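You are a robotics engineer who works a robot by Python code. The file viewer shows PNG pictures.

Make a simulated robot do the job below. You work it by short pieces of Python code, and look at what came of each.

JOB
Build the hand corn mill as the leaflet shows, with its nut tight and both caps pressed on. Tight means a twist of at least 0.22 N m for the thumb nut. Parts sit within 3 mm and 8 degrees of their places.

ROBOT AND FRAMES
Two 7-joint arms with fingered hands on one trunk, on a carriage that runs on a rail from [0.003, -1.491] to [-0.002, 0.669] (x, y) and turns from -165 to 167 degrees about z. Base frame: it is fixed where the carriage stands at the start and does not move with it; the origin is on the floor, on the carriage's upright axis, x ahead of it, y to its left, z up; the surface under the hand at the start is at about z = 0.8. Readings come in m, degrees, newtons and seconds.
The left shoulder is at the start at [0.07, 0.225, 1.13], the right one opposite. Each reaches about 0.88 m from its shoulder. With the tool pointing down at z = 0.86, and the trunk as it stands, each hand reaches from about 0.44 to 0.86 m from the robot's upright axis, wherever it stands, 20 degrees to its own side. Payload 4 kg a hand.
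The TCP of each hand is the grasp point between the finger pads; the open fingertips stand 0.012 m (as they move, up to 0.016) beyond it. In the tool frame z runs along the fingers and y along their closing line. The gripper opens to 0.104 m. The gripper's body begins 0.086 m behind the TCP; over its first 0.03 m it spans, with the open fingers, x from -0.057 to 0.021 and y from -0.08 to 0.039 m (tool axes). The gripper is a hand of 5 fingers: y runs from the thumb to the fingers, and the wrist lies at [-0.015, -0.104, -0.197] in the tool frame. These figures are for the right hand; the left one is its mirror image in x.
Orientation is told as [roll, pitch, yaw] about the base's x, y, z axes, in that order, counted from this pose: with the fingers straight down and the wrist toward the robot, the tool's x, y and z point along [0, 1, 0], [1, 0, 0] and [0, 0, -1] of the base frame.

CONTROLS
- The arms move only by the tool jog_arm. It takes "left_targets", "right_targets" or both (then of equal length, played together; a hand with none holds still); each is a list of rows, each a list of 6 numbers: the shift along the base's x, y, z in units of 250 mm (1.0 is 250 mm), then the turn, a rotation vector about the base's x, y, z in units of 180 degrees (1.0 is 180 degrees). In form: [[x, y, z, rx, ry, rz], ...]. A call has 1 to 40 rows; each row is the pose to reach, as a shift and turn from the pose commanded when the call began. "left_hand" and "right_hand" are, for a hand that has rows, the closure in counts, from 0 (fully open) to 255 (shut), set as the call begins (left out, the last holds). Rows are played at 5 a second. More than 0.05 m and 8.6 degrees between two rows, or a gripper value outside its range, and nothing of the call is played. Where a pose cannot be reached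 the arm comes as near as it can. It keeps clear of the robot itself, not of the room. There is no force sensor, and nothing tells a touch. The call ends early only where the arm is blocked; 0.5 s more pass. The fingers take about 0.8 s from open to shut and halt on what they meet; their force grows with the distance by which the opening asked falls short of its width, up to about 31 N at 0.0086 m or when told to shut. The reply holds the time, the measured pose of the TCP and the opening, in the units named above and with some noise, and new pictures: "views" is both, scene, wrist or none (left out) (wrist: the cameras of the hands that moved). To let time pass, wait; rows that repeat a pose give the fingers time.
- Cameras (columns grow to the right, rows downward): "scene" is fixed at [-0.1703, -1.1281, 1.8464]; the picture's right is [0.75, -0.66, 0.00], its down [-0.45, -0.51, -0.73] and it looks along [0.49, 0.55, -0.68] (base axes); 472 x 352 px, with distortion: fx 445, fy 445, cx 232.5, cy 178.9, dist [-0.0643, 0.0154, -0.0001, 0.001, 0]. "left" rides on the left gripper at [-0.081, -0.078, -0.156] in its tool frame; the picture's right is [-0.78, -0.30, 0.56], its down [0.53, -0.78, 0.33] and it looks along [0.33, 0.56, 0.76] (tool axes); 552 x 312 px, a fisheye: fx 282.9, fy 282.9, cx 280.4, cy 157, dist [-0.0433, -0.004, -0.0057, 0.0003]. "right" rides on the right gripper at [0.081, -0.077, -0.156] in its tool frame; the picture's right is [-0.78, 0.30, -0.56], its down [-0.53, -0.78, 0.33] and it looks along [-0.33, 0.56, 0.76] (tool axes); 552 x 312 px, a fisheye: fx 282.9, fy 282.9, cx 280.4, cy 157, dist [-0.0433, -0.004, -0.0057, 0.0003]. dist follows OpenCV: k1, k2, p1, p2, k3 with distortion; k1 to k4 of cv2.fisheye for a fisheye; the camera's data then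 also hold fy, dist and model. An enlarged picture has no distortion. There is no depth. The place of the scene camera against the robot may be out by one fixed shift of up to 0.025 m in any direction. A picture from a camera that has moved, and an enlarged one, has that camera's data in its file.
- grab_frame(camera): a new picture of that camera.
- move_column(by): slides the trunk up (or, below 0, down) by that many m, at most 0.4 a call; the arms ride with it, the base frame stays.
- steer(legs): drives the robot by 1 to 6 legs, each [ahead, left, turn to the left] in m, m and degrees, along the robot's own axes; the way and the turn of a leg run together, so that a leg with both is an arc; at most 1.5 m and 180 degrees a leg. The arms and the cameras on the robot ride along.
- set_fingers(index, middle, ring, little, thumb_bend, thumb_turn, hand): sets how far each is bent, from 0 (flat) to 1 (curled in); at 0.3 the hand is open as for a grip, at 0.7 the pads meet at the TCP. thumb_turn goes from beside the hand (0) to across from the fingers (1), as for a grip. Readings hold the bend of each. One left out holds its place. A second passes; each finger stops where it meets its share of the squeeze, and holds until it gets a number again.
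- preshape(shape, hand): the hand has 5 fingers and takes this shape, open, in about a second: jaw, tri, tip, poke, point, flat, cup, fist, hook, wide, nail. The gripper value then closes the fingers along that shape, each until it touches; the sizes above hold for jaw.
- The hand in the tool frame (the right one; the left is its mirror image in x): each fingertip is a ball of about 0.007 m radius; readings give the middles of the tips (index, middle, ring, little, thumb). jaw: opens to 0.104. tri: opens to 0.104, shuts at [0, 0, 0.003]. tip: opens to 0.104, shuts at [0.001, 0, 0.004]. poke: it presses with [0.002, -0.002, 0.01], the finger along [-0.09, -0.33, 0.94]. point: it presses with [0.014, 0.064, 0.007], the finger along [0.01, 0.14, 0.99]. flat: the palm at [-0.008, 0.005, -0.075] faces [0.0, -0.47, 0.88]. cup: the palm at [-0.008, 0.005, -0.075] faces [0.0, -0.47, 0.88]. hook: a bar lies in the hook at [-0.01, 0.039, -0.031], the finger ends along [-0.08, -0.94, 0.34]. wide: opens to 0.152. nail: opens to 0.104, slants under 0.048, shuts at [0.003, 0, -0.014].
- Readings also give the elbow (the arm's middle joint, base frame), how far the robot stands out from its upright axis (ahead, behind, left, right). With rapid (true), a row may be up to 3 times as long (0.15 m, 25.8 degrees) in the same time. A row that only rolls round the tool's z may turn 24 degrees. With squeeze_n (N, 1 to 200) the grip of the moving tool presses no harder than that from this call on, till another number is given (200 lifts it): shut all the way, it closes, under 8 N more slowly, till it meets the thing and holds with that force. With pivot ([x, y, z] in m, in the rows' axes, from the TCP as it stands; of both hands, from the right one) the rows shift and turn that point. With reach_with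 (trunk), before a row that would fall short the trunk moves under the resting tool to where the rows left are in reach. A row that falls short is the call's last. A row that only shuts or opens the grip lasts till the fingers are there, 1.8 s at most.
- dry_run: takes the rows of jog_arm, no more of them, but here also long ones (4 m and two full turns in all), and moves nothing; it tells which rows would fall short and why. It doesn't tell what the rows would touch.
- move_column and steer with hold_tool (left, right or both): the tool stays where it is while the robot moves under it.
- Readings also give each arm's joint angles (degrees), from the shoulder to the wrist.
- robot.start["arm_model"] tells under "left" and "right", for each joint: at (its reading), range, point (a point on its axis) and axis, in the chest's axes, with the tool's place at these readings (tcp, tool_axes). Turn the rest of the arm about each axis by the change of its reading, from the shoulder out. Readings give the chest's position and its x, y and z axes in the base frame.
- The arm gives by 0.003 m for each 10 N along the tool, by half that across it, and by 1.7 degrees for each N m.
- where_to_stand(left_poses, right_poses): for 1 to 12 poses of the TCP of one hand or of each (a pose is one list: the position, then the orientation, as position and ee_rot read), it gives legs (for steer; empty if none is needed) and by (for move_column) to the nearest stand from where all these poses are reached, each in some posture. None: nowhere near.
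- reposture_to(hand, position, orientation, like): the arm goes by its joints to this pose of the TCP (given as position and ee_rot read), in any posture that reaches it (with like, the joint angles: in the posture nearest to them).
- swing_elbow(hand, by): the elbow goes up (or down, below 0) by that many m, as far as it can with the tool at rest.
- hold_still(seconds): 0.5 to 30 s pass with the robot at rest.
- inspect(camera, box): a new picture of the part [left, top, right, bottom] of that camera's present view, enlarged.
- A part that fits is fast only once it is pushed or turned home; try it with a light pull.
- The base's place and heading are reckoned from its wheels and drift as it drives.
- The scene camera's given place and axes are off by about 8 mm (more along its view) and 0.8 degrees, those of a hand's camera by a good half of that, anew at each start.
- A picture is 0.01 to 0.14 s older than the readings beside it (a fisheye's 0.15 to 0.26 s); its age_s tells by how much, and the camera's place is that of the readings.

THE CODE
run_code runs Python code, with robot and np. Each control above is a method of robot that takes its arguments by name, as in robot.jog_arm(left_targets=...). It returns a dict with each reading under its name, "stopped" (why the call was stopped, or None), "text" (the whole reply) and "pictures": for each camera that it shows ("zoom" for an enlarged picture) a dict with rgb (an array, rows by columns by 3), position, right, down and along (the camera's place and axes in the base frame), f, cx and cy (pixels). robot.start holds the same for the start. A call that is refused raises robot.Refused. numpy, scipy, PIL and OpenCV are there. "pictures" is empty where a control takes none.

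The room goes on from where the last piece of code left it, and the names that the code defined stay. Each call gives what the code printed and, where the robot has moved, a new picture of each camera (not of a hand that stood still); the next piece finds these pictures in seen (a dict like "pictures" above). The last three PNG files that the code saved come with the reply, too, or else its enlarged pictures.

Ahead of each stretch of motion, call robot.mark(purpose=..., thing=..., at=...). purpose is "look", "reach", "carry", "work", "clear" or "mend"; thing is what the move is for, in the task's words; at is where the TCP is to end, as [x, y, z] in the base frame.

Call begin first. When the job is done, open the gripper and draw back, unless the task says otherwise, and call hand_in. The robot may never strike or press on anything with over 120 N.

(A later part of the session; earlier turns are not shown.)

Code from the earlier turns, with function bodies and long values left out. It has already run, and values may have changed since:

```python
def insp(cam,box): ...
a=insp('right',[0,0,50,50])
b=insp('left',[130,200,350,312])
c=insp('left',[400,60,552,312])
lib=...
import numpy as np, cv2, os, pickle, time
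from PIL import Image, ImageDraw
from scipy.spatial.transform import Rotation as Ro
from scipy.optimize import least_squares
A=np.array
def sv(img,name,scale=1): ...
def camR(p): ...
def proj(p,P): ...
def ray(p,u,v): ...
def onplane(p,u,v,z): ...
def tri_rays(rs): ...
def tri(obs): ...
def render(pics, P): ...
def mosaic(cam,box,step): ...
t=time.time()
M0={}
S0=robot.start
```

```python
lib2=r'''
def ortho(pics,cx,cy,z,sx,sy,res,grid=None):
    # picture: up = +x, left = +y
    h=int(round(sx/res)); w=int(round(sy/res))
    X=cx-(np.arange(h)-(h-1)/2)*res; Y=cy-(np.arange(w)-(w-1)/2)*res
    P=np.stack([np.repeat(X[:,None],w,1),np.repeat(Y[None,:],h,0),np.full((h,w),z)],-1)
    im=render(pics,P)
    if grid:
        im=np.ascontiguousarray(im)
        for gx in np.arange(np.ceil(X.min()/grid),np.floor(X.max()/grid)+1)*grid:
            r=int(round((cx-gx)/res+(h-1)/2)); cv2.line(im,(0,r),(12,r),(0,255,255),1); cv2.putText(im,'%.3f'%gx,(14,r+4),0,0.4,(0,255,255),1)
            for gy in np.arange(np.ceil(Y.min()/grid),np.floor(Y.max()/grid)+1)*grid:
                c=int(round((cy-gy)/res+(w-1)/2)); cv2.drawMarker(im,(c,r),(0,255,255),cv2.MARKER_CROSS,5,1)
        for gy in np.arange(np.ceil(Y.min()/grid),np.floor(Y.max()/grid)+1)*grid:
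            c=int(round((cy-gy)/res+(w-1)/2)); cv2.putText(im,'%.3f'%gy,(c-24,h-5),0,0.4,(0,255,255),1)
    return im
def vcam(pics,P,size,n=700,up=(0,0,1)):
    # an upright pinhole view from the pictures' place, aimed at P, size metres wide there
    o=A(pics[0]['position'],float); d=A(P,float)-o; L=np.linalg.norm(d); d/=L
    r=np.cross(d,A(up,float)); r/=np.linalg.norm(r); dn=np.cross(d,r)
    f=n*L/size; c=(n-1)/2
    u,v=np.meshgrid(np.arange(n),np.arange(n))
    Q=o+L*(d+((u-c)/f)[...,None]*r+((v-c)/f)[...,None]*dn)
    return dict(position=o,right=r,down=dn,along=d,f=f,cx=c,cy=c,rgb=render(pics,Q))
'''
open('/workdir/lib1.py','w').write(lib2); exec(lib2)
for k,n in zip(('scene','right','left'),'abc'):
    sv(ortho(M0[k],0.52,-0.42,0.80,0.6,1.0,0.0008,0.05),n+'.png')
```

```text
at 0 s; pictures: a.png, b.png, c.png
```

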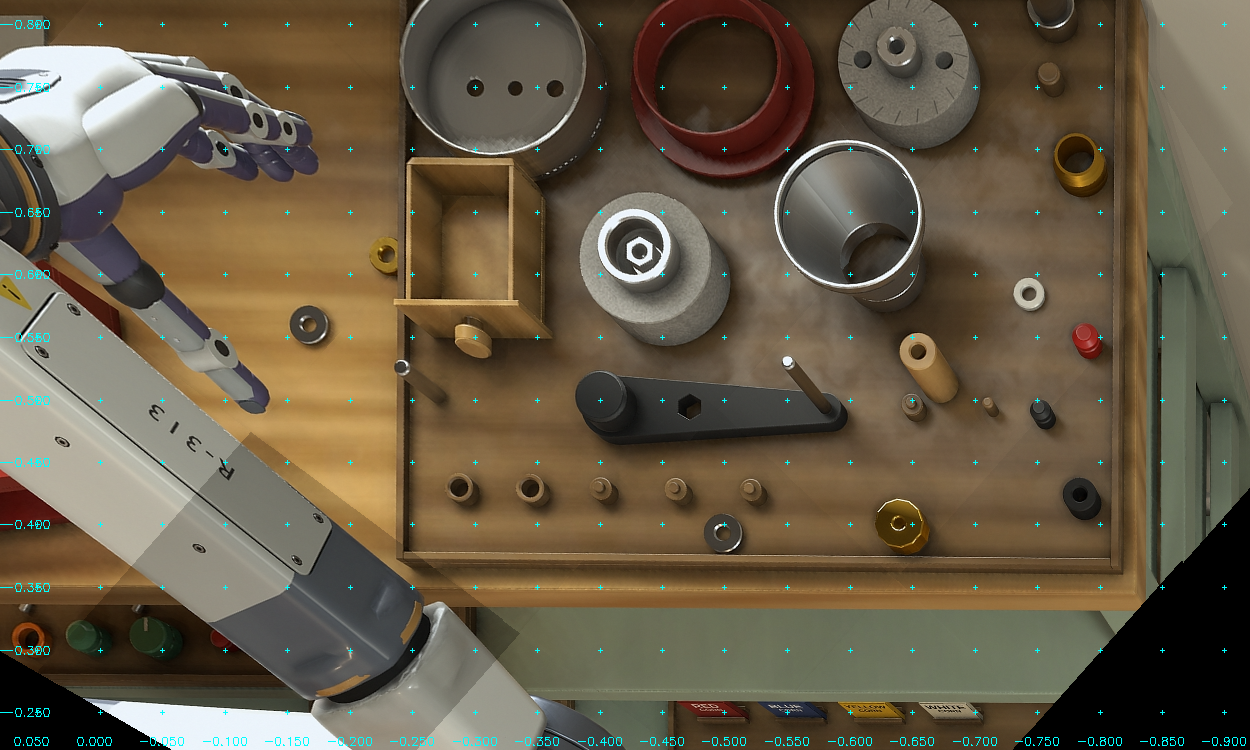

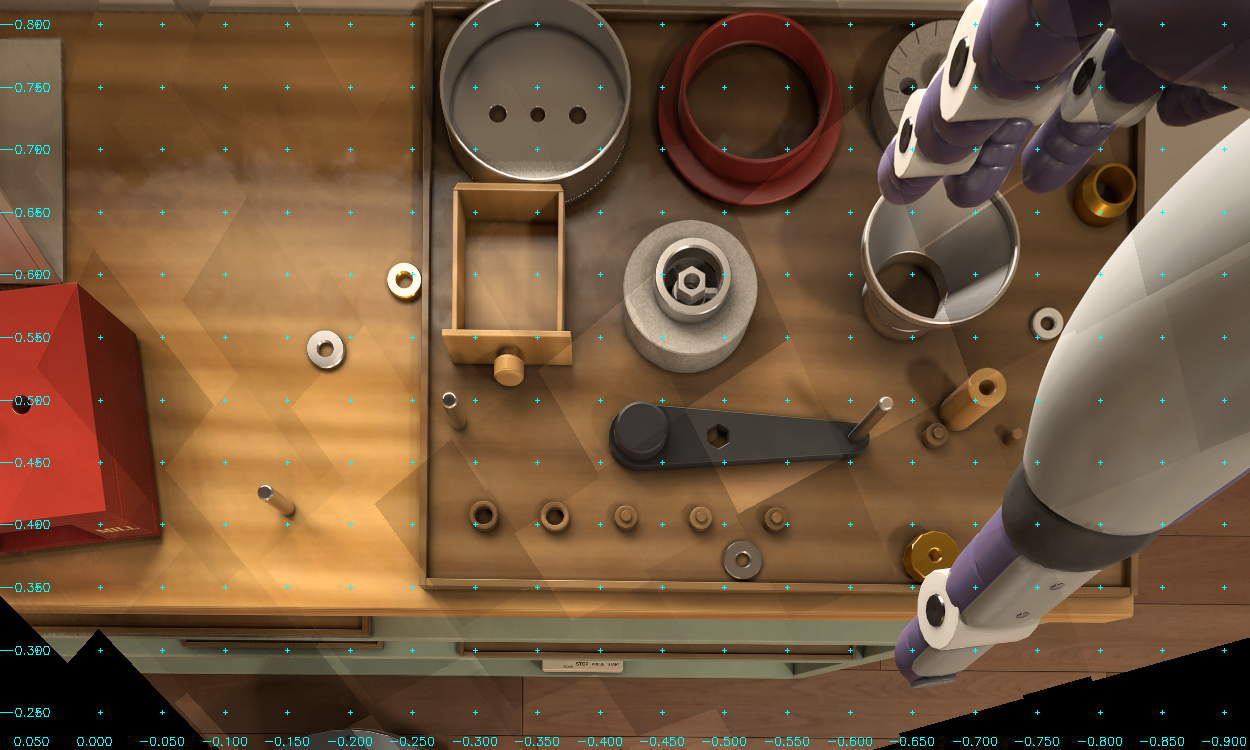

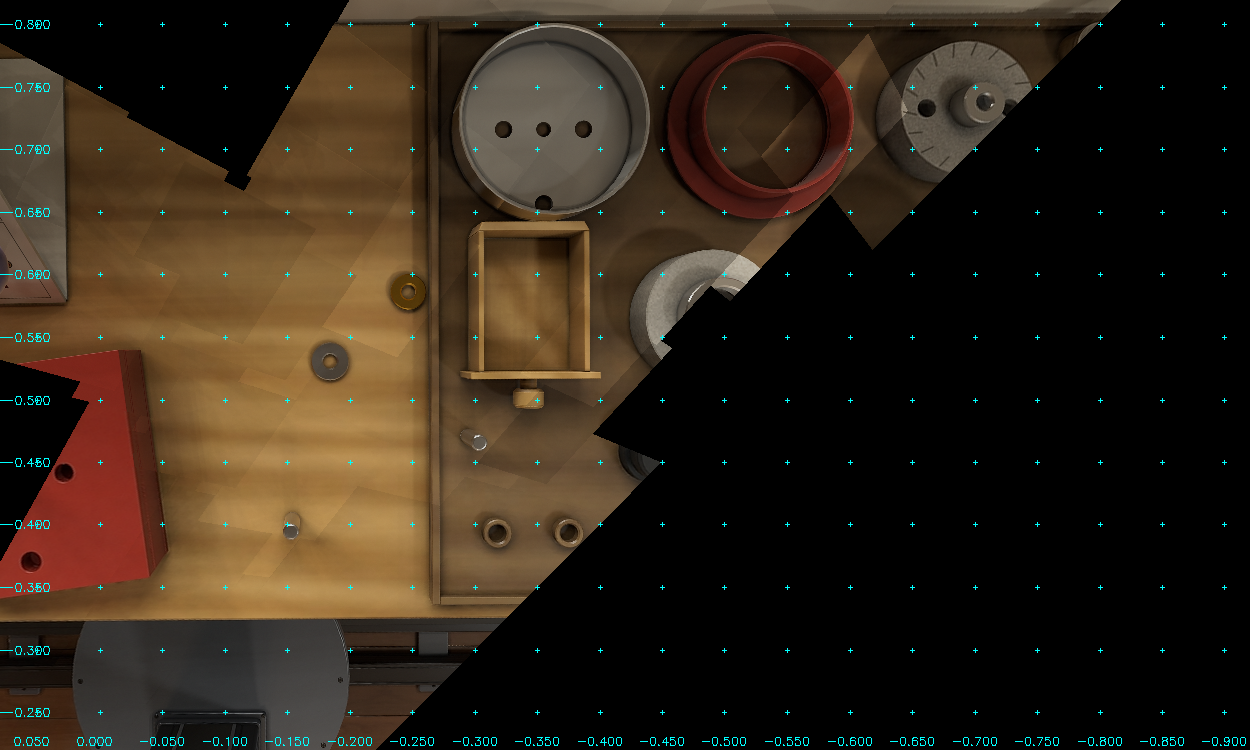

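```python
lib3=r'''
R0=A([[0,1,0],[1,0,0],[0,0,-1]],float)
def rpy2R(e): return Ro.from_euler('xyz',e,degrees=True).as_matrix()@R0
def R2rpy(R): return Ro.from_matrix(R@R0.T).as_euler('xyz',degrees=True)
def pose(r,h): return A(r[h+'_position'],float),rpy2R(r[h+'_ee_rot'])
def circ(c,r,n=(0,0,1),m=120,a0=0,a1=360):
    n=A(n,float); n/=np.linalg.norm(n)
    u=A([1.,0,0]) if abs(n[0])<0.9 else A([0,1.,0])
    u=u-n*(u@n); u/=np.linalg.norm(u); v=np.cross(n,u)
    a=np.radians(np.linspace(a0,a1,m))
    return A(c,float)+r*(np.cos(a)[:,None]*u+np.sin(a)[:,None]*v)
def draw(im,p,pts,col=(0,255,0),s=1,dots=False):
    uv=proj(p,pts); uv=(uv+0.5)*s-0.5
    uv=np.clip(uv,-20000,20000)
    if dots:
        for q in uv.reshape(-1,2): cv2.circle(im,(int(round(q[0]*16)),int(round(q[1]*16))),16,col,-1,cv2.LINE_AA,4)
    else: cv2.polylines(im,[np.round(uv*16).astype(np.int32)],False,col,1,cv2.LINE_AA,4)
def ball(p,c,r): return circ(c,r,A(c)-p['position'],60)
def gridpx(im,step=100):
    im=np.ascontiguousarray(im).copy()
    for y in range(0,im.shape[0],step):
        for x in range(0,im.shape[1],step):
            cv2.drawMarker(im,(x,y),(0,255,255),cv2.MARKER_CROSS,5,1)
    return im
def gam(im,g=0.6): return (255*(im/255.)**g).astype(np.uint8)
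'''
open('/workdir/lib2.py','w').write(lib3); exec(lib3)
ims=[]
for h in ('right','left'):
    p,R=pose(S0,h); T=p+A(S0[h+'_fingertips'])@R.T
    row=[]
    for c,s in ((T[:3].mean(0),0.08),(T[4],0.05)):
        v=vcam(M0[h],c,s,500,up=-R[:,2]); im=gam(v['rgb'])
        for t in T: draw(im,v,ball(v,t,0.007))
        row.append(im)
    ims.append(np.hstack(row))
sv(np.vstack(ims),'a.png')
vb={}
for h in ('right','left','scene'):
    vb[h]=vcam(M0[h],[0.44,0.05,0.95],0.36,1000)
sv(gridpx(vb['right']['rgb']),'b.png'); sv(gridpx(vb['scene']['rgb']),'c.png')
```

```text
at 0 s; pictures: a.png, b.png, c.png
```

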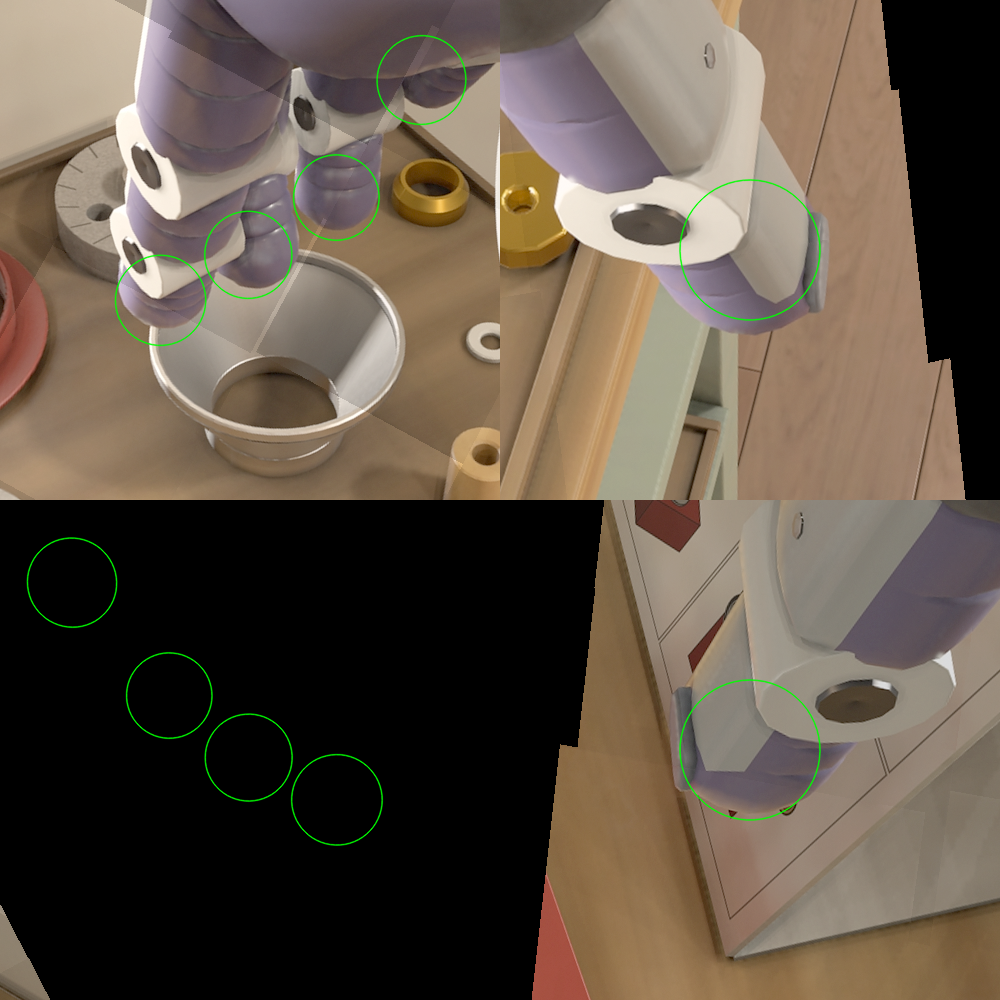

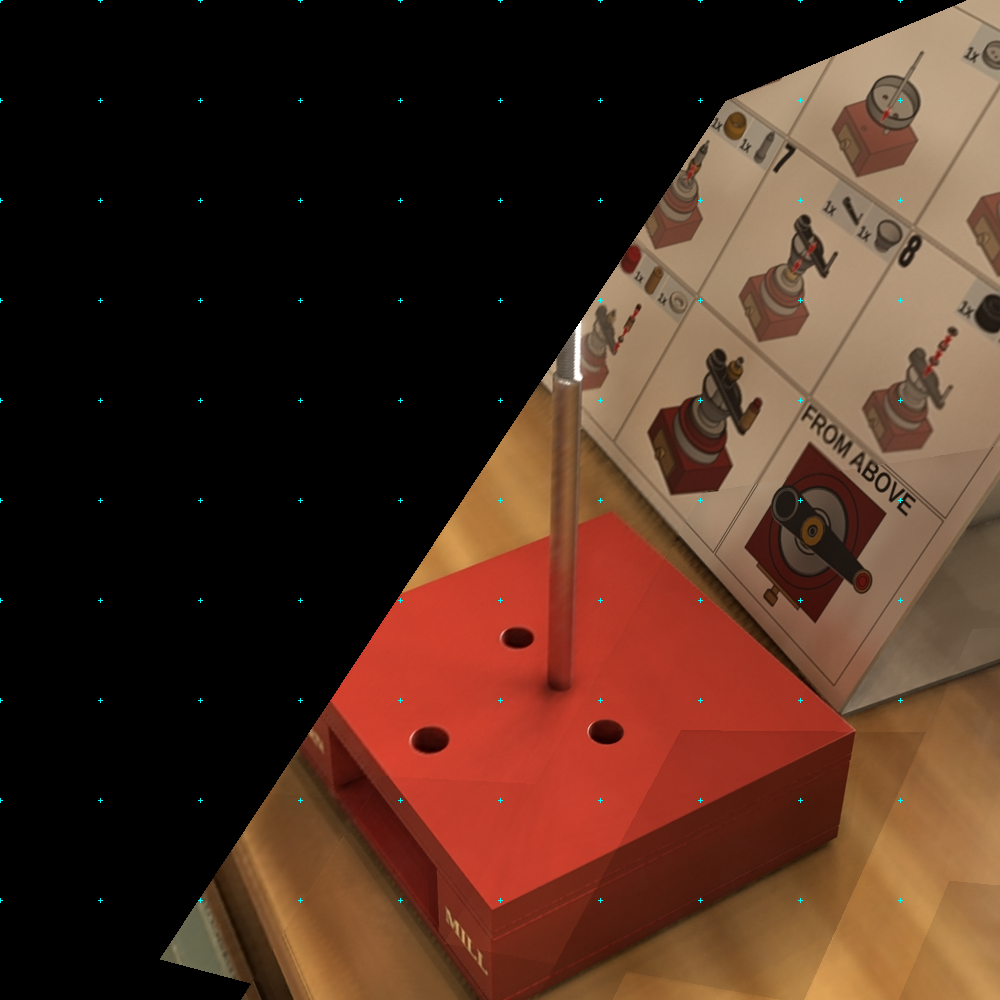

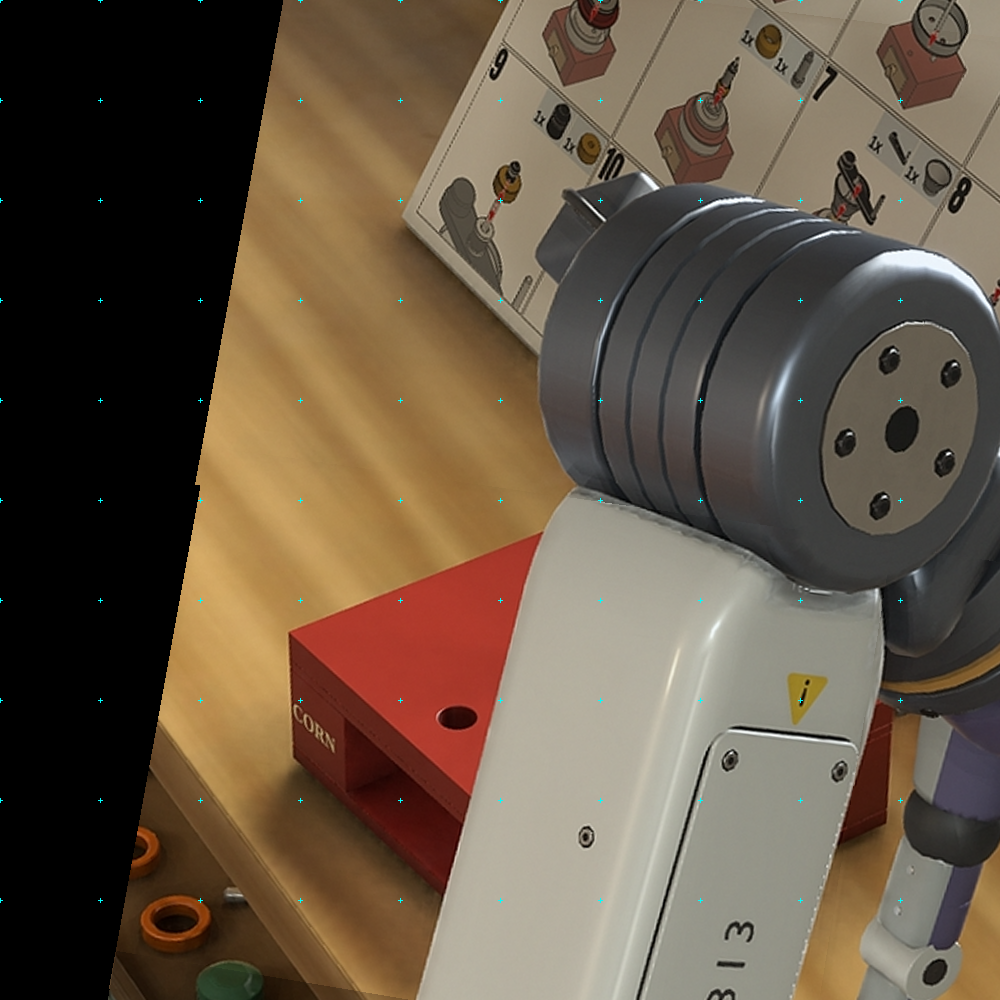

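```python
lib4=r'''
MON=[]
def basis(n):
    n=A(n,float); n=n/np.linalg.norm(n)
    u=A([1.,0,0]) if abs(n[0])<0.9 else A([0,1.,0])
    u=u-n*(u@n); u/=np.linalg.norm(u); return u,np.cross(n,u),n
def planeim(pics,c,half,N,n=(0,0,1)):
    u,v,n=basis(n); s=np.linspace(half,-half,N)
    P=A(c,float)+s[:,None,None]*u+s[None,:,None]*v
    return render(pics,P)
def fitc(pics,c,r,dc=0.003,dr=0.001,n=(0,0,1),arcs=None,pol=0,name='',N=360,show=True,fixr=False):
    # fits a circle in the plane through c; arcs in degrees from +x toward +y; pol>0: brighter outside
    if isinstance(pics,dict): pics=[pics]
    c=A(c,float); u,v,n=basis(n); half=r+dr+dc+max(0.002,0.15*r); res=2*half/(N-1)
    im=planeim(pics,c,half,N,n); g=np.sqrt(im.astype(np.float32)+6)
    g=cv2.GaussianBlur(g,(0,0),1.0)
    gr=-cv2.Sobel(g,cv2.CV_32F,0,1,ksize=3)/8; gc=-cv2.Sobel(g,cv2.CV_32F,1,0,ksize=3)/8
    ang=np.radians(np.concatenate([np.arange(a,b,3.) for a,b in (arcs or [(0,360)])]))
    ca,sa=np.cos(ang).astype(np.float32),np.sin(ang).astype(np.float32)
    def resp(x,y,rr):
        X=x[...,None]+rr[...,None]*ca; Y=y[...,None]+rr[...,None]*sa; sh=X.shape
        mr=((half-X)/res).astype(np.float32).reshape(-1,sh[-1]); mc=((half-Y)/res).astype(np.float32).reshape(-1,sh[-1])
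        o=[]
        for i in range(0,len(mr),30000):
            a=cv2.remap(gr,mc[i:i+30000],mr[i:i+30000],cv2.INTER_LINEAR); b=cv2.remap(gc,mc[i:i+30000],mr[i:i+30000],cv2.INTER_LINEAR)
            d=a*ca[:,None]+b*sa[:,None]
            o.append(np.sqrt((d**2).sum(-1)) if pol==0 else np.maximum(0,pol*d.sum(-1)))
        return np.concatenate(o).reshape(sh)
    st=max(1.5*res,dc/20); xs=np.arange(-dc,dc+1e-9,st); rs=np.arange(r-dr,r+dr+1e-9,st) if dr>0 else A([r])
    X,Y,Rr=np.meshgrid(xs,xs,rs,indexing='ij')
    S=np.sqrt(resp(X,Y,Rr)).mean(-1); i=np.unravel_index(S.argmax(),S.shape); q=A([X[i],Y[i],Rr[i]])
    for w in (max(3*res,1.5*st),2.5*res):
        t=np.linspace(-w,w,25); E=resp(np.full(25,q[0]),np.full(25,q[1]),q[2]+t)
        k=E.argmax(0); ok=(k>0)&(k<24)&(E.max(0)>0.25*np.median(E.max(0)))
        rr=q[2]+t[k]; px=(q[0]+rr*ca)[ok]; py=(q[1]+rr*sa)[ok]
        if ok.sum()<6: break
        if fixr or dr==0:
            q[:2]=least_squares(lambda s:(np.hypot(px-s[0],py-s[1])-r)/res,q[:2],loss='cauchy',f_scale=0.7,x_scale=res).x; q[2]=r
        else: q=least_squares(lambda s:(np.hypot(px-s[0],py-s[1])-s[2])/res,q,loss='cauchy',f_scale=0.7,x_scale=res).x
    e=np.hypot(px-q[0],py-q[1])-q[2]; inl=np.abs(e)<1.5*res
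    C=c+q[0]*u+q[1]*v
    if show:
        d=np.ascontiguousarray(gam(im,0.7))
        a=np.radians(np.arange(0,360,6.))
        for x,y in zip(q[0]+q[2]*np.cos(a),q[1]+q[2]*np.sin(a)):
            cv2.circle(d,(int((half-y)/res*16),int((half-x)/res*16)),14,(0,255,0),-1,cv2.LINE_AA,4)
        cv2.putText(d,'%s r%.2f %d%%'%(name,q[2]*1000,100*inl.sum()/len(ang)),(3,14),0,0.5,(0,255,255),1)
        MON.append(cv2.resize(d,(300,300),interpolation=cv2.INTER_AREA))
    o=A(pics[0]['position'],float)
    return dict(c=C,r=q[2],o=o,d=(C-o)/np.linalg.norm(C-o),q=inl.sum()/len(ang),n=n,pts=c+px[inl,None]*u+py[inl,None]*v,R=camR(pics[0]))
def showmon(name='a.png',cols=4):
    if not MON: return
    L=MON+[np.zeros_like(MON[0])]*((-len(MON))%cols if len(MON)>cols else 0)
    sv(np.vstack([np.hstack(L[i:i+cols]) for i in range(0,len(L),cols)]),name); MON.clear()
def reproj(o,P,z):
    o=A(o,float); P=A(P,float); return o+(P-o)*(z-o[2])/(P[2]-o[2])
'''
open('/workdir/lib3.py','w').write(lib4); exec(lib4)
M0['left']+=[insp('left',b) for b in ([330,285,375,312],[360,285,405,312],[300,280,345,312],[380,290,420,312],[330,300,400,312])]
M0['left']+=mosaic('left',[220,110,310,190],(45,40))
print([(p['f'],p['cx'],p['cy']) for p in M0['left'][-9:]])
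G={ # guesses at z=0.80 from the top views: scene, right, left
'wA':((0.560,-0.167),(0.540,-0.180),(0.531,-0.184),0.015),
'wB':((0.616,-0.229),(0.595,-0.243),(0.586,-0.246),0.0055),
'panC':((0.749,-0.332),(0.728,-0.350),(0.716,-0.3545),0.006),
'panL':((0.749,-0.300),(0.7285,-0.318),(0.716,-0.3225),0.007),
'panR':((0.749,-0.364),(0.7275,-0.382),(0.716,-0.3865),0.007),
'cup1':((0.430,-0.287),(0.408,-0.306),(0.393,-0.318),0.007),
'cup2':((0.429,-0.344),(0.407,-0.363),(0.393,-0.375),0.007),
'pin1':(None,(0.426,-0.131),(0.394,-0.152),0.0055),
'pin2':((0.526,-0.241),(0.501,-0.279),(0.4665,-0.303),0.0055),
'wC':((0.393,-0.498),(0.372,-0.514),None,0.015),
'wW':((0.584,-0.743),(0.5615,-0.757),None,0.012),
'gripT':((0.538,-0.654),(0.510,-0.7095),None,0.0145),
'stud':((0.5305,-0.5495),(0.4975,-0.629),None,0.0045),
'bedL':((0.772,-0.6095),None,(0.733,-0.661),0.007),
}
O0={}
for k,g in G.items():
    for cam,xy in zip(('scene','right','left'),g[:3]):
        if xy is None: continue
        O0[k,cam]=fitc(M0[cam],[xy[0],xy[1],0.80],g[3],0.0025,0.0012,name=k+' '+cam)
showmon('a.png',6)
```

```text
[(2059.2, -334.9, -912.0), (2059.2, -616.4, -952.6), (2059.2, -74.5, -863.3), (2059.2, -796.1, -1008.8), (1690.4, -333.8, -779.2), (2059.2, 558.8, 477.5), (2059.2, 223.1, 475.0), (2059.2, 557.3, 179.0), (2059.2, 223.1, 180.0)]
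at 0 s; pictures: a.png
```

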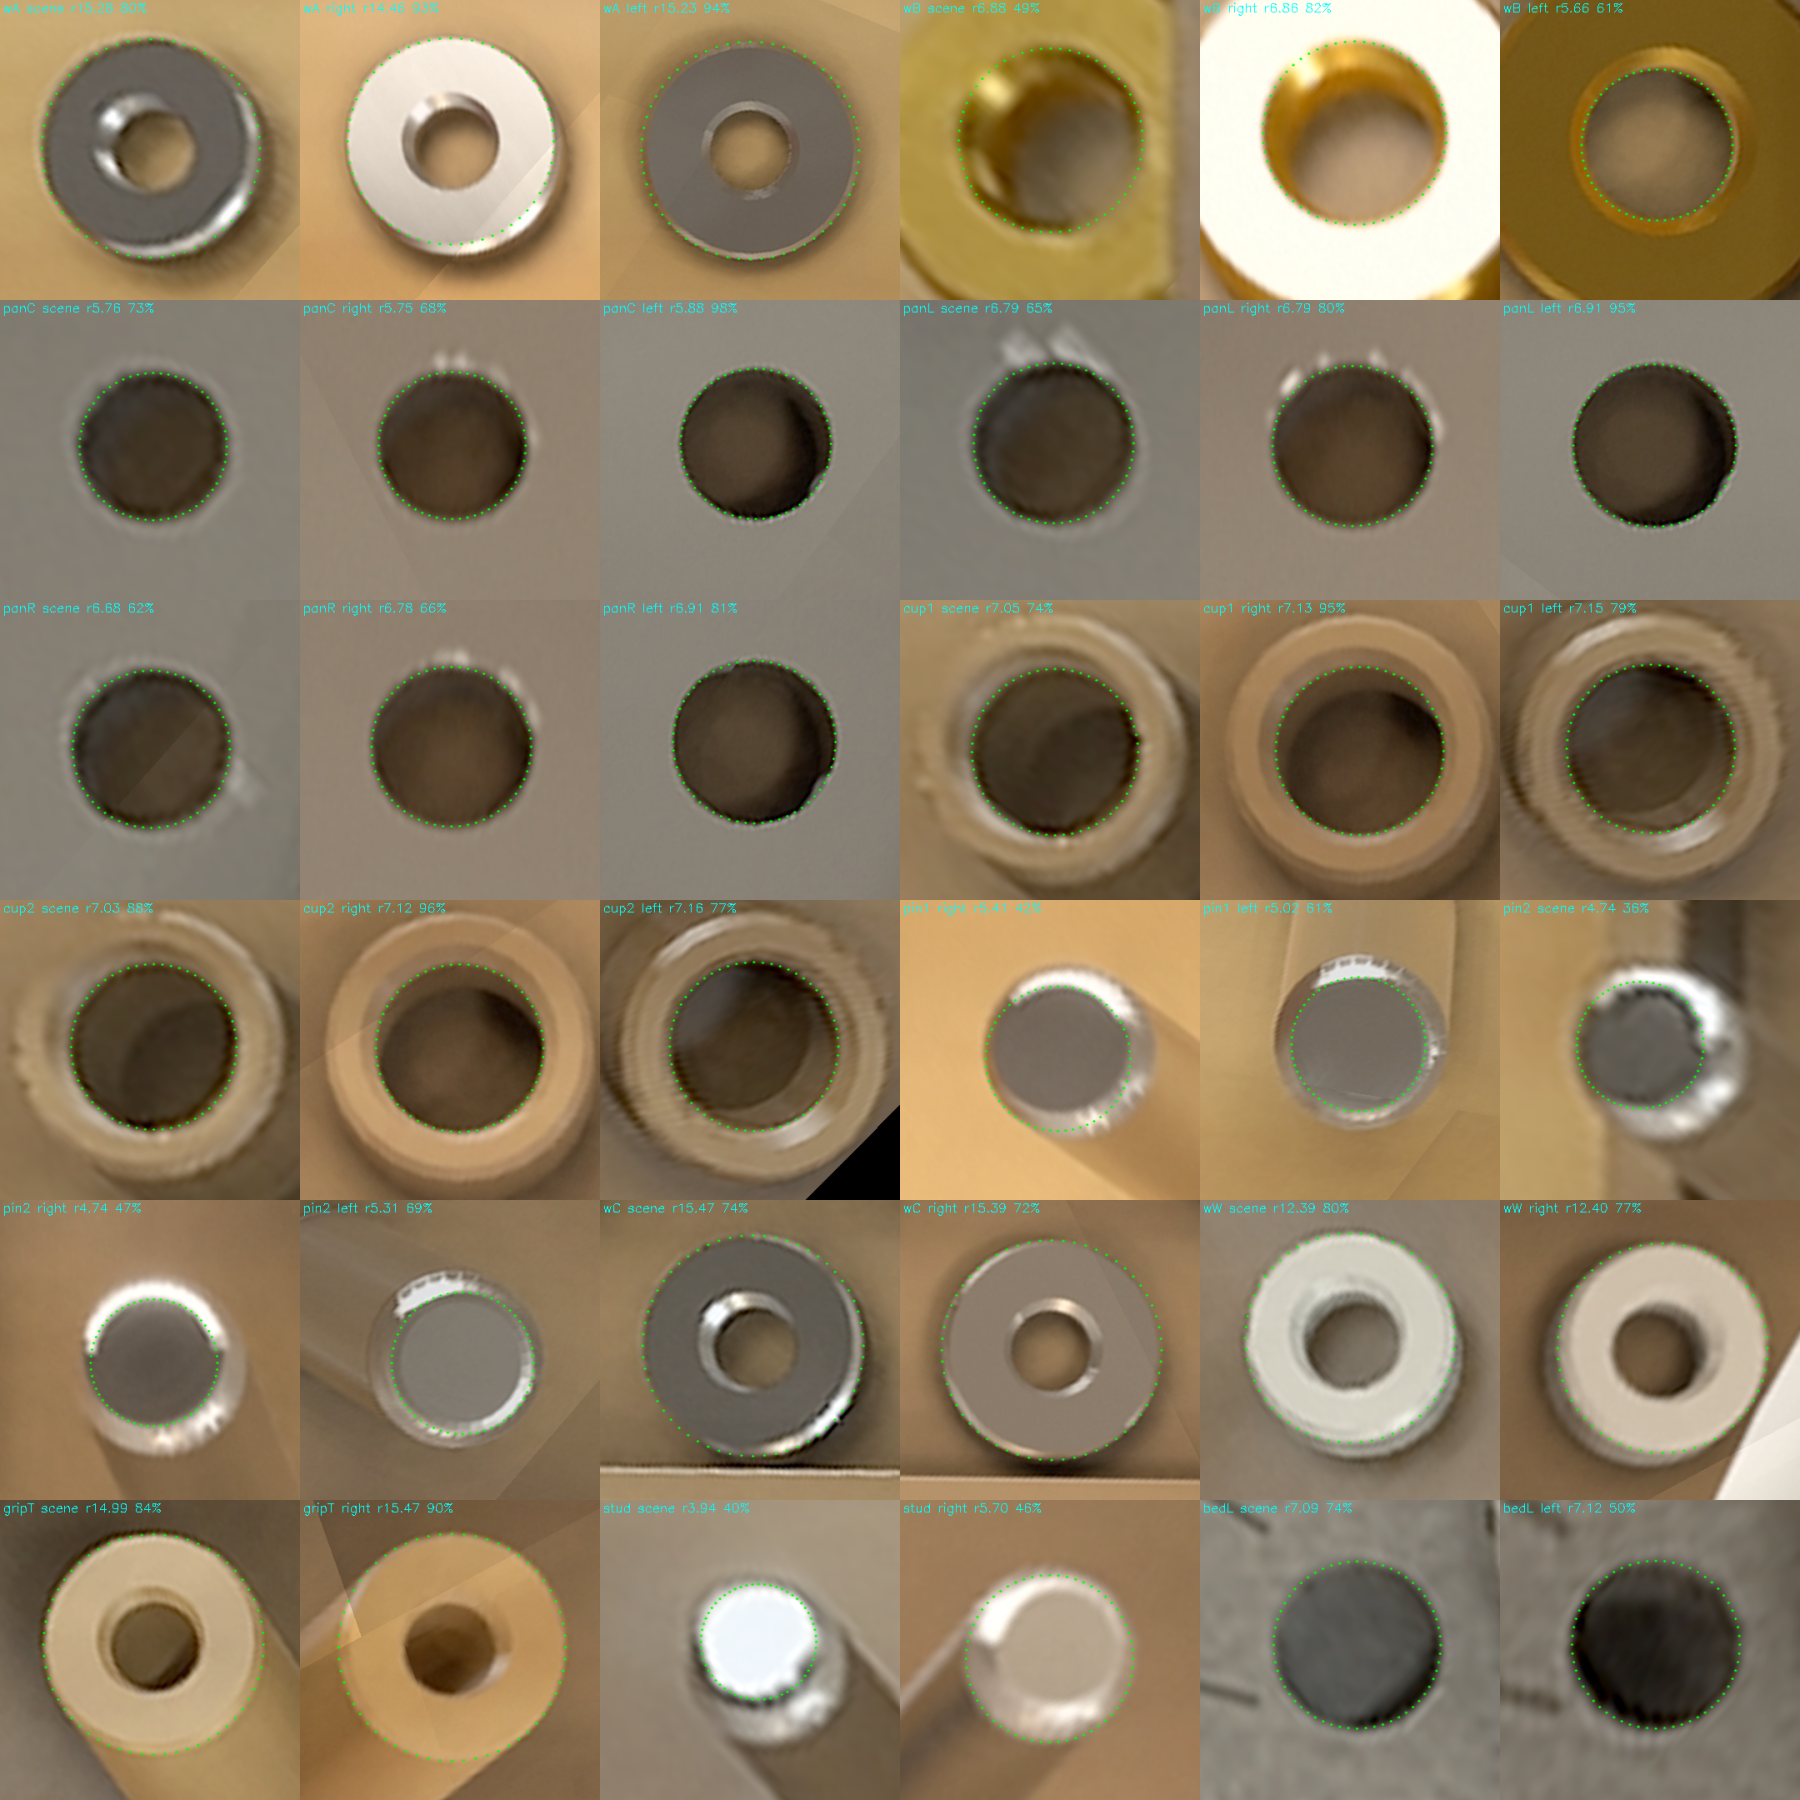

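```python
ims=[ortho(M0[k],0.44+dx,0.06+dy,0.87,0.26,0.26,0.0004,0.02) for k,dx,dy in (('right',0,0),('left',0,0),('scene',0.02,0.02))]
sv(np.hstack(ims),'a.png')
v=vcam(M0['left'],[0.44,0.05,0.93],0.30,1000); sv(gridpx(gam(v['rgb'])),'b.png')
```

```text
at 0 s; pictures: a.png, b.png
```

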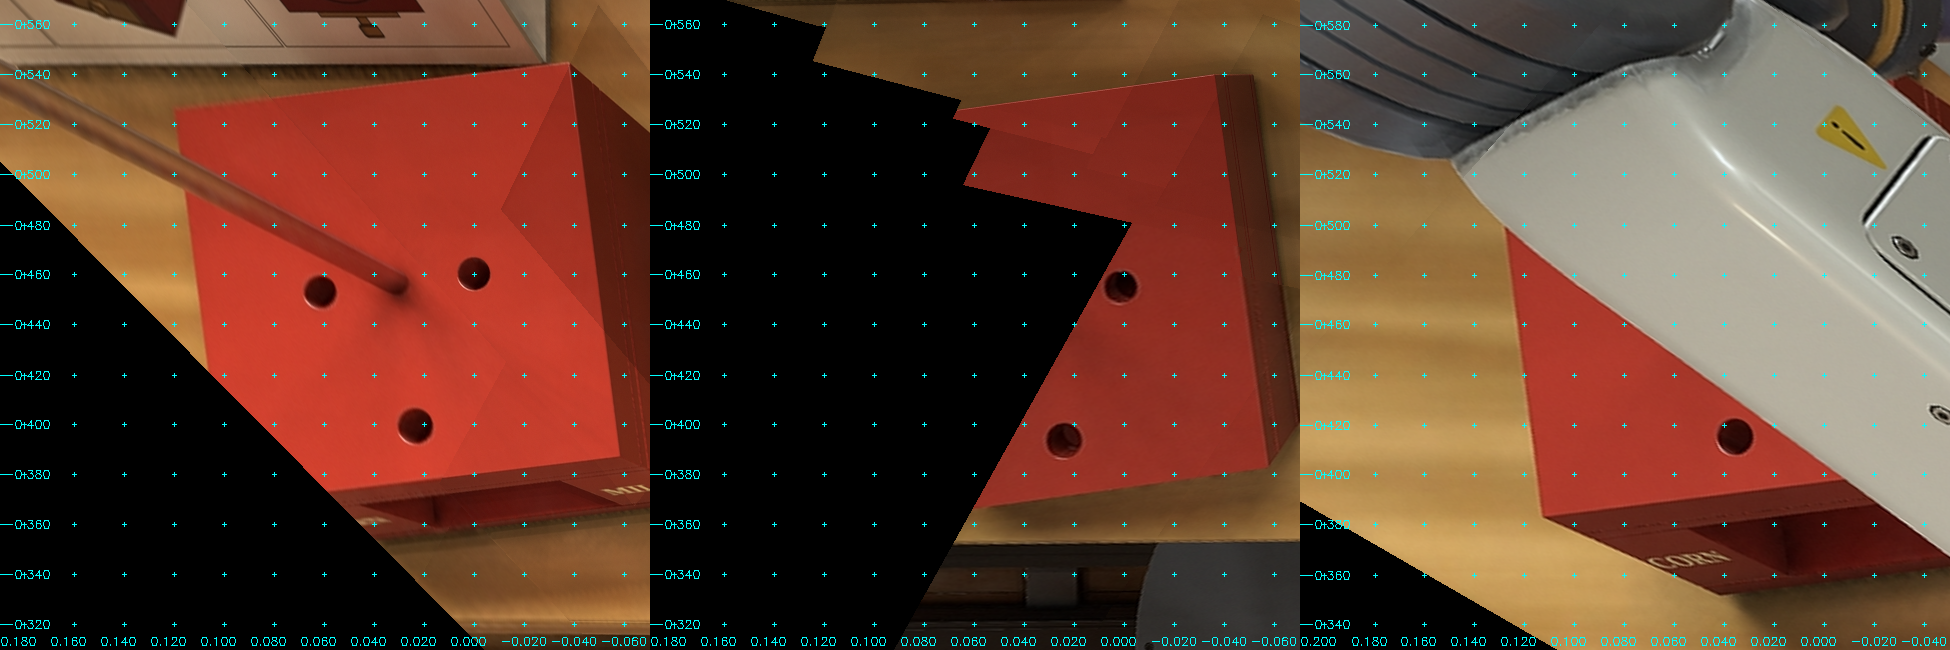

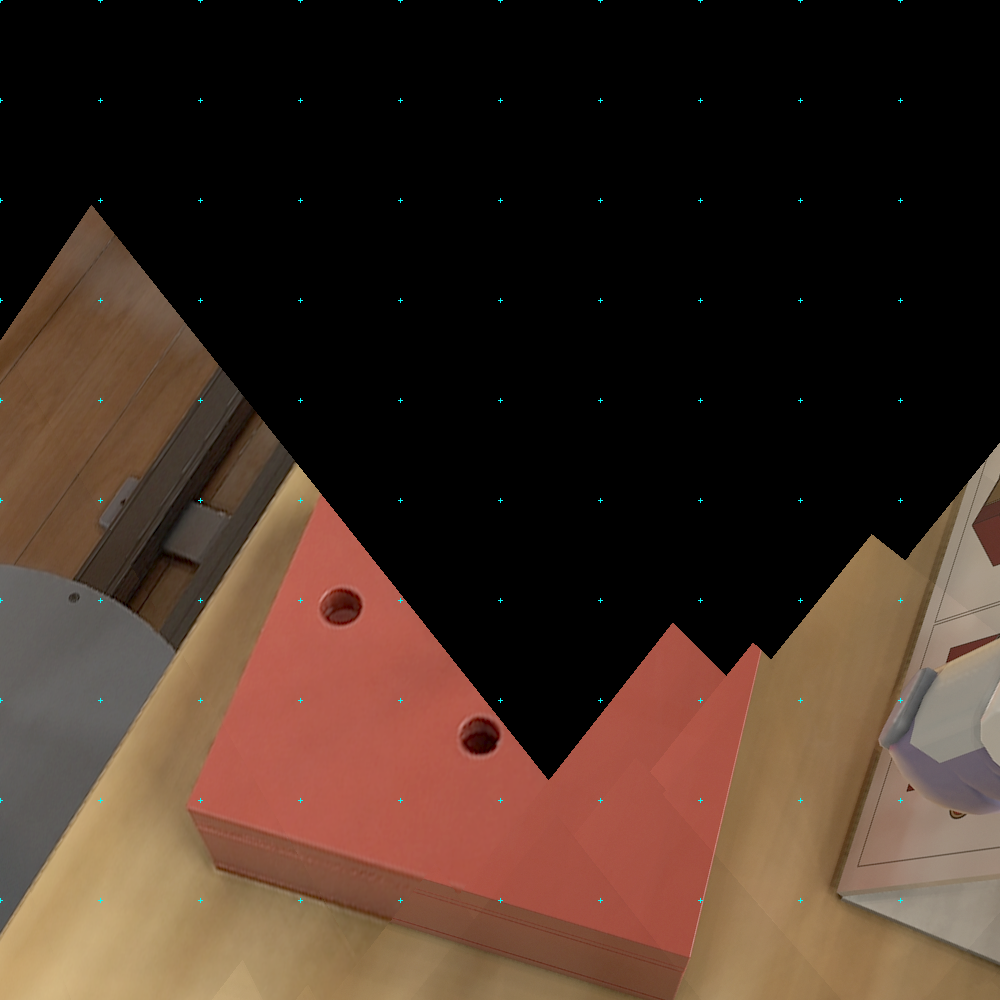

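```python
for k,cam,xy,r in (('bF','right',(0.3995,0.0235),0.007),('bF','left',(0.3935,0.024),0.007),('bF','scene',(0.415,0.036),0.007),
                   ('bR','right',(0.4605,0.0),0.0065),('bR','left',(0.455,0.0015),0.0065),('bL','right',(0.453,0.0617),0.0065)):
    O0[k,cam]=fitc(M0[cam],[xy[0],xy[1],0.87],r,0.002,0.001,name=k+' '+cam)
O0['wA','scene']=fitc(M0['scene'],[0.560,-0.167,0.8],0.0142,0.002,0.0004,name='wA')
O0['wA','left']=fitc(M0['left'],[0.531,-0.184,0.8],0.0143,0.002,0.0003,name='wA')
O0['wB','left']=fitc(M0['left'],O0['wB','left']['c'],0.0069,0.001,0.0002,name='wB')
O0['pin1','right']=fitc(M0['right'],O0['pin1','right']['c']+[0.0003,0,0],0.005,0.0007,0.0002,name='pin1')
showmon('a.png',5)
lib5=r'''
CAL={'scene':np.zeros(6),'right':np.zeros(6),'left':np.zeros(6)}
OBS=[]   # (feature, camera, view id, o, R, ray in the camera, sigma in rad)
def addobs(feat,cam,view,o,R,P,sig=0.0004):
    d=A(P,float)-o; OBS.append((feat,cam,view,A(o,float),R,R.T@d/np.linalg.norm(d),sig))
def fixpose(o,R,c): return o+R@c[3:],R@Ro.from_rotvec(c[:3]).as_matrix()
def BA(obs=None,extra=None,known={},vs=(0.0006,0.0003),verbose=True,X0={}):
    obs=OBS if obs is None else obs
    fs=[f for f in dict.fromkeys(o[0] for o in obs) if f not in known and len({(p[1],p[2]) for p in obs if p[0]==f})>=2]
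    obs=[o for o in obs if o[0] in fs or o[0] in known]
    views=[v for v in dict.fromkeys((o[1],o[2]) for o in obs) if v[0]!='scene']
    cams=['scene','right','left']
    P0=[tri_rays([(o[3],o[4]@o[5]) for o in obs if o[0]==f])[0] for f in fs]
    x0=np.concatenate([CAL[c] for c in cams]+[np.zeros(6*len(views))]+P0)
    nv=18+6*len(views)
    def unpack(x): return {c:x[6*i:6*i+6] for i,c in enumerate(cams)},{v:x[18+6*i:24+6*i] for i,v in enumerate(views)},{**known,**{f:x[nv+3*i:nv+3*i+3] for i,f in enumerate(fs)}}
    def res(x,only=False):
        C,V,F=unpack(x); r=[]; RR={}
        for f,c,v,o,R,d,s in obs:
            if (c,v) not in RR:
                cc=C[c]+V.get((c,v),0); RR[c,v]=(cc[3:],Ro.from_rotvec(cc[:3]).as_matrix())
            t,dR=RR[c,v]
            e=dR.T@(R.T@(F[f]-o)-t); L=np.linalg.norm(e); e=e/L-d
            if only: r.append(np.linalg.norm(e)*L*1000); continue
            e=e/s; r.append(e/np.sqrt(np.sqrt(1+e@e/6)))
        if only: return r
        r.append(C['scene']/A([0.012]*3+[0.02]*3))
        for c in cams[1:]: r.append(C[c]/A([0.005]*3+[0.003]*3))
        for v in views: r.append(V[v]/A([vs[0]]*3+[vs[1]]*3))
        if extra: r.append(A(extra(F),float))
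        return np.concatenate(r)
    s=least_squares(res,x0,x_scale=0.001)
    C,V,F=unpack(s.x); cov=np.linalg.inv(s.jac.T@s.jac); sd=np.sqrt(np.diag(cov))
    if verbose:
        for i,c in enumerate(cams): print(c,'rot deg',np.degrees(C[c][:3]).round(2),'t mm',(C[c][3:]*1000).round(1),'sd',np.degrees(sd[6*i:6*i+3]).round(2),(sd[6*i+3:6*i+6]*1000).round(1))
        e=res(s.x,True)
        for i,f in enumerate(fs): print(f,F[f].round(4),'sd',(sd[nv+3*i:nv+3*i+3]*1000).round(1),' '.join('%s%s:%.1f'%(o[1][0],o[2],ee) for o,ee in zip(obs,e) if o[0]==f))
        print('cost',s.cost,'n',len(obs))
    return C,V,F
def corr(p,cam,extra=None):
    if isinstance(p,list): return [corr(q,cam,extra) for q in p]
    raw=p.get('raw') or (A(p['position'],float),camR(p))
    o,R=fixpose(raw[0],raw[1],CAL[cam]+(0 if extra is None else extra))
    return {**p,'raw':raw,'cam':cam,'position':o,'right':R[:,0],'down':R[:,1],'along':R[:,2]}
'''
open('/workdir/lib4.py','w').write(lib5); exec(lib5)
for (k,cam),o in O0.items():
    if k in('stud',): continue
    addobs(k,cam,0,o['o'],o['R'],o['c'],0.0002 if cam=='scene' else (0.0008 if k in('pin1','pin2','wC') else 0.0004))
def ex0(F): return [(F['panL'][2]-F['panR'][2])/0.0002,(F['cup1'][2]-F['cup2'][2])/0.0002,(F['wA'][2]-F['wB'][2])/0.001,(F['wC'][2]-F['wW'][2])/0.001,(F['bF'][2]-F['bR'][2])/0.0002,(F['wC'][2]-F['panC'][2])/0.001]
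C,V,F=BA(extra=ex0)
```

```text
scene rot deg [-0.01 -0.32 -0.09] t mm [-3.3 14.4  7.1] sd [0.14 0.18 0.17] [ 4.8  4.7 11.2]
right rot deg [-0.07 -0.14 -0.53] t mm [ 1.4 -0.6 -1.5] sd [0.17 0.15 0.17] [2.2 2.7 2.2]
left rot deg [0.36 0.03 0.33] t mm [0.7 0.6 1.5] sd [0.18 0.19 0.18] [2.5 2.3 2.5]
wA [ 0.5324 -0.1831  0.8074] sd [3.  2.7 5.7] s0:0.0 r0:0.1 l0:0.1
wB [ 0.5866 -0.2452  0.8081] sd [3.3 2.6 5.7] s0:0.1 r0:0.1 l0:0.0
panC [ 0.7112 -0.35    0.814 ] sd [4.3 2.7 5.8] s0:0.1 r0:0.1 l0:0.1
panL [ 0.7114 -0.319   0.814 ] sd [4.3 2.7 5.8] s0:0.1 r0:0.1 l0:0.1
panR [ 0.7111 -0.381   0.8139] sd [4.3 2.8 5.8] s0:0.1 r0:0.0 l0:0.0
cup1 [ 0.3991 -0.3105  0.8175] sd [2.5 2.4 5.7] s0:0.0 r0:0.0 l0:0.0
cup2 [ 0.3988 -0.3656  0.8175] sd [2.5 2.5 5.7] s0:0.0 r0:0.0 l0:0.0
pin1 [ 0.4075 -0.1522  0.8387] sd [2.5 2.8 5.4] r0:0.1 l0:0.1
pin2 [ 0.4728 -0.2898  0.8471] sd [2.7 2.4 5.3] s0:0.1 r0:0.2 l0:0.3
wC [ 0.3671 -0.5127  0.8135] sd [2.6 3.3 5.7] s0:0.0 r0:0.1
wW [ 0.5542 -0.7498  0.8134] sd [3.5 5.3 5.7] s0:0.0 r0:0.1
gripT [ 0.4844 -0.6804  0.8495] sd [3.  4.7 5.4] s0:0.0 r0:0.0
bedL [ 0.7182 -0.6294  0.8325] sd [4.5 4.4 5.7] s0:0.1 l0:0.1
bF [0.3957 0.0273 0.8654] sd [2.6 4.  5.1] r0:0.1 l0:0.0 s0:0.1
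bR [0.4574 0.004  0.8654] sd [2.7 3.8 5.1] r0:0.1 l0:0.0
cost 5.866221645858125 n 39
at 0 s; pictures: a.png
```

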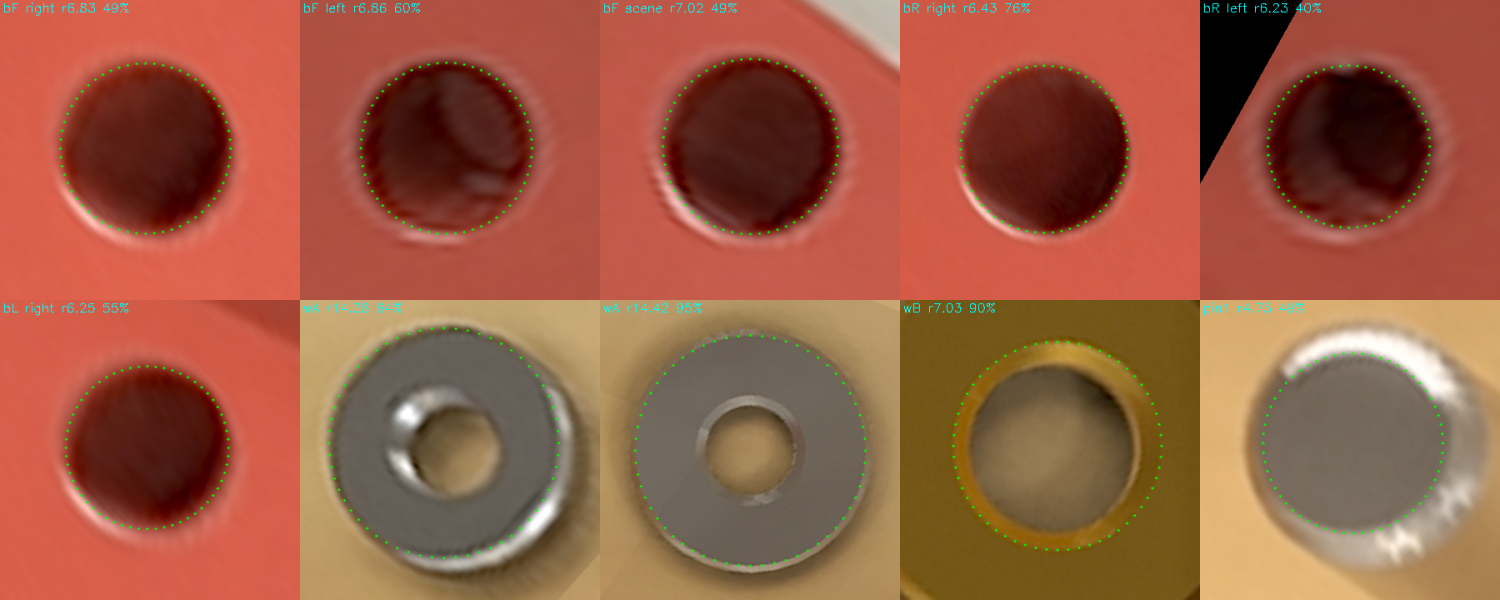

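```python
CAL.update(C)
M0c={k:corr(v,k) for k,v in M0.items()}
def views(items,n=450):
    out=[]
    for pics,P,s in items: out.append(gam(vcam(pics,P,s,n)['rgb'],0.7))
    return out
def tile(L,cols):
    L=L+[np.zeros_like(L[0])]*((-len(L))%cols)
    return np.vstack([np.hstack(L[i:i+cols]) for i in range(0,len(L),cols)])
S,Rr,Ll=M0c['scene'],M0c['right'],M0c['left']
sv(tile(views([(S,[0.715,-0.785,0.845],0.10),(S,[0.64,-0.79,0.82],0.07),(Rr,[0.64,-0.79,0.82],0.07),(S,[0.718,-0.66,0.83],0.13),
 (S,[0.56,-0.47,0.835],0.13),(Rr,[0.56,-0.47,0.835],0.13),(S,[0.57,-0.64,0.84],0.14),(Rr,[0.57,-0.64,0.84],0.14),
 (S,[0.71,-0.52,0.82],0.17),(Ll,[0.71,-0.52,0.82],0.17),(S,[0.71,-0.35,0.82],0.17),(Ll,[0.71,-0.35,0.82],0.17)]),4),'a.png')
sv(tile(views([(S,[0.365,-0.655,0.82],0.06),(S,[0.388,-0.79,0.82],0.05),(S,[0.452,-0.765,0.82],0.05),(S,[0.51,-0.80,0.82],0.05),
 (S,[0.46,-0.45,0.82],0.14),(S,[0.46,-0.57,0.83],0.14),(S,[0.58,-0.34,0.83],0.17),(Rr,[0.58,-0.34,0.83],0.17),(Ll,[0.58,-0.34,0.83],0.17),(Ll,[0.58,-0.25,0.81],0.06),(Rr,[0.58,-0.25,0.81],0.06),(S,[0.365,-0.513,0.81],0.06)]),4),'b.png')
sv(ortho(S,0.57,-0.53,0.81,0.54,0.66,0.0005,0.02),'c.png')
```

```text
at 0 s; pictures: a.png, b.png, c.png
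```

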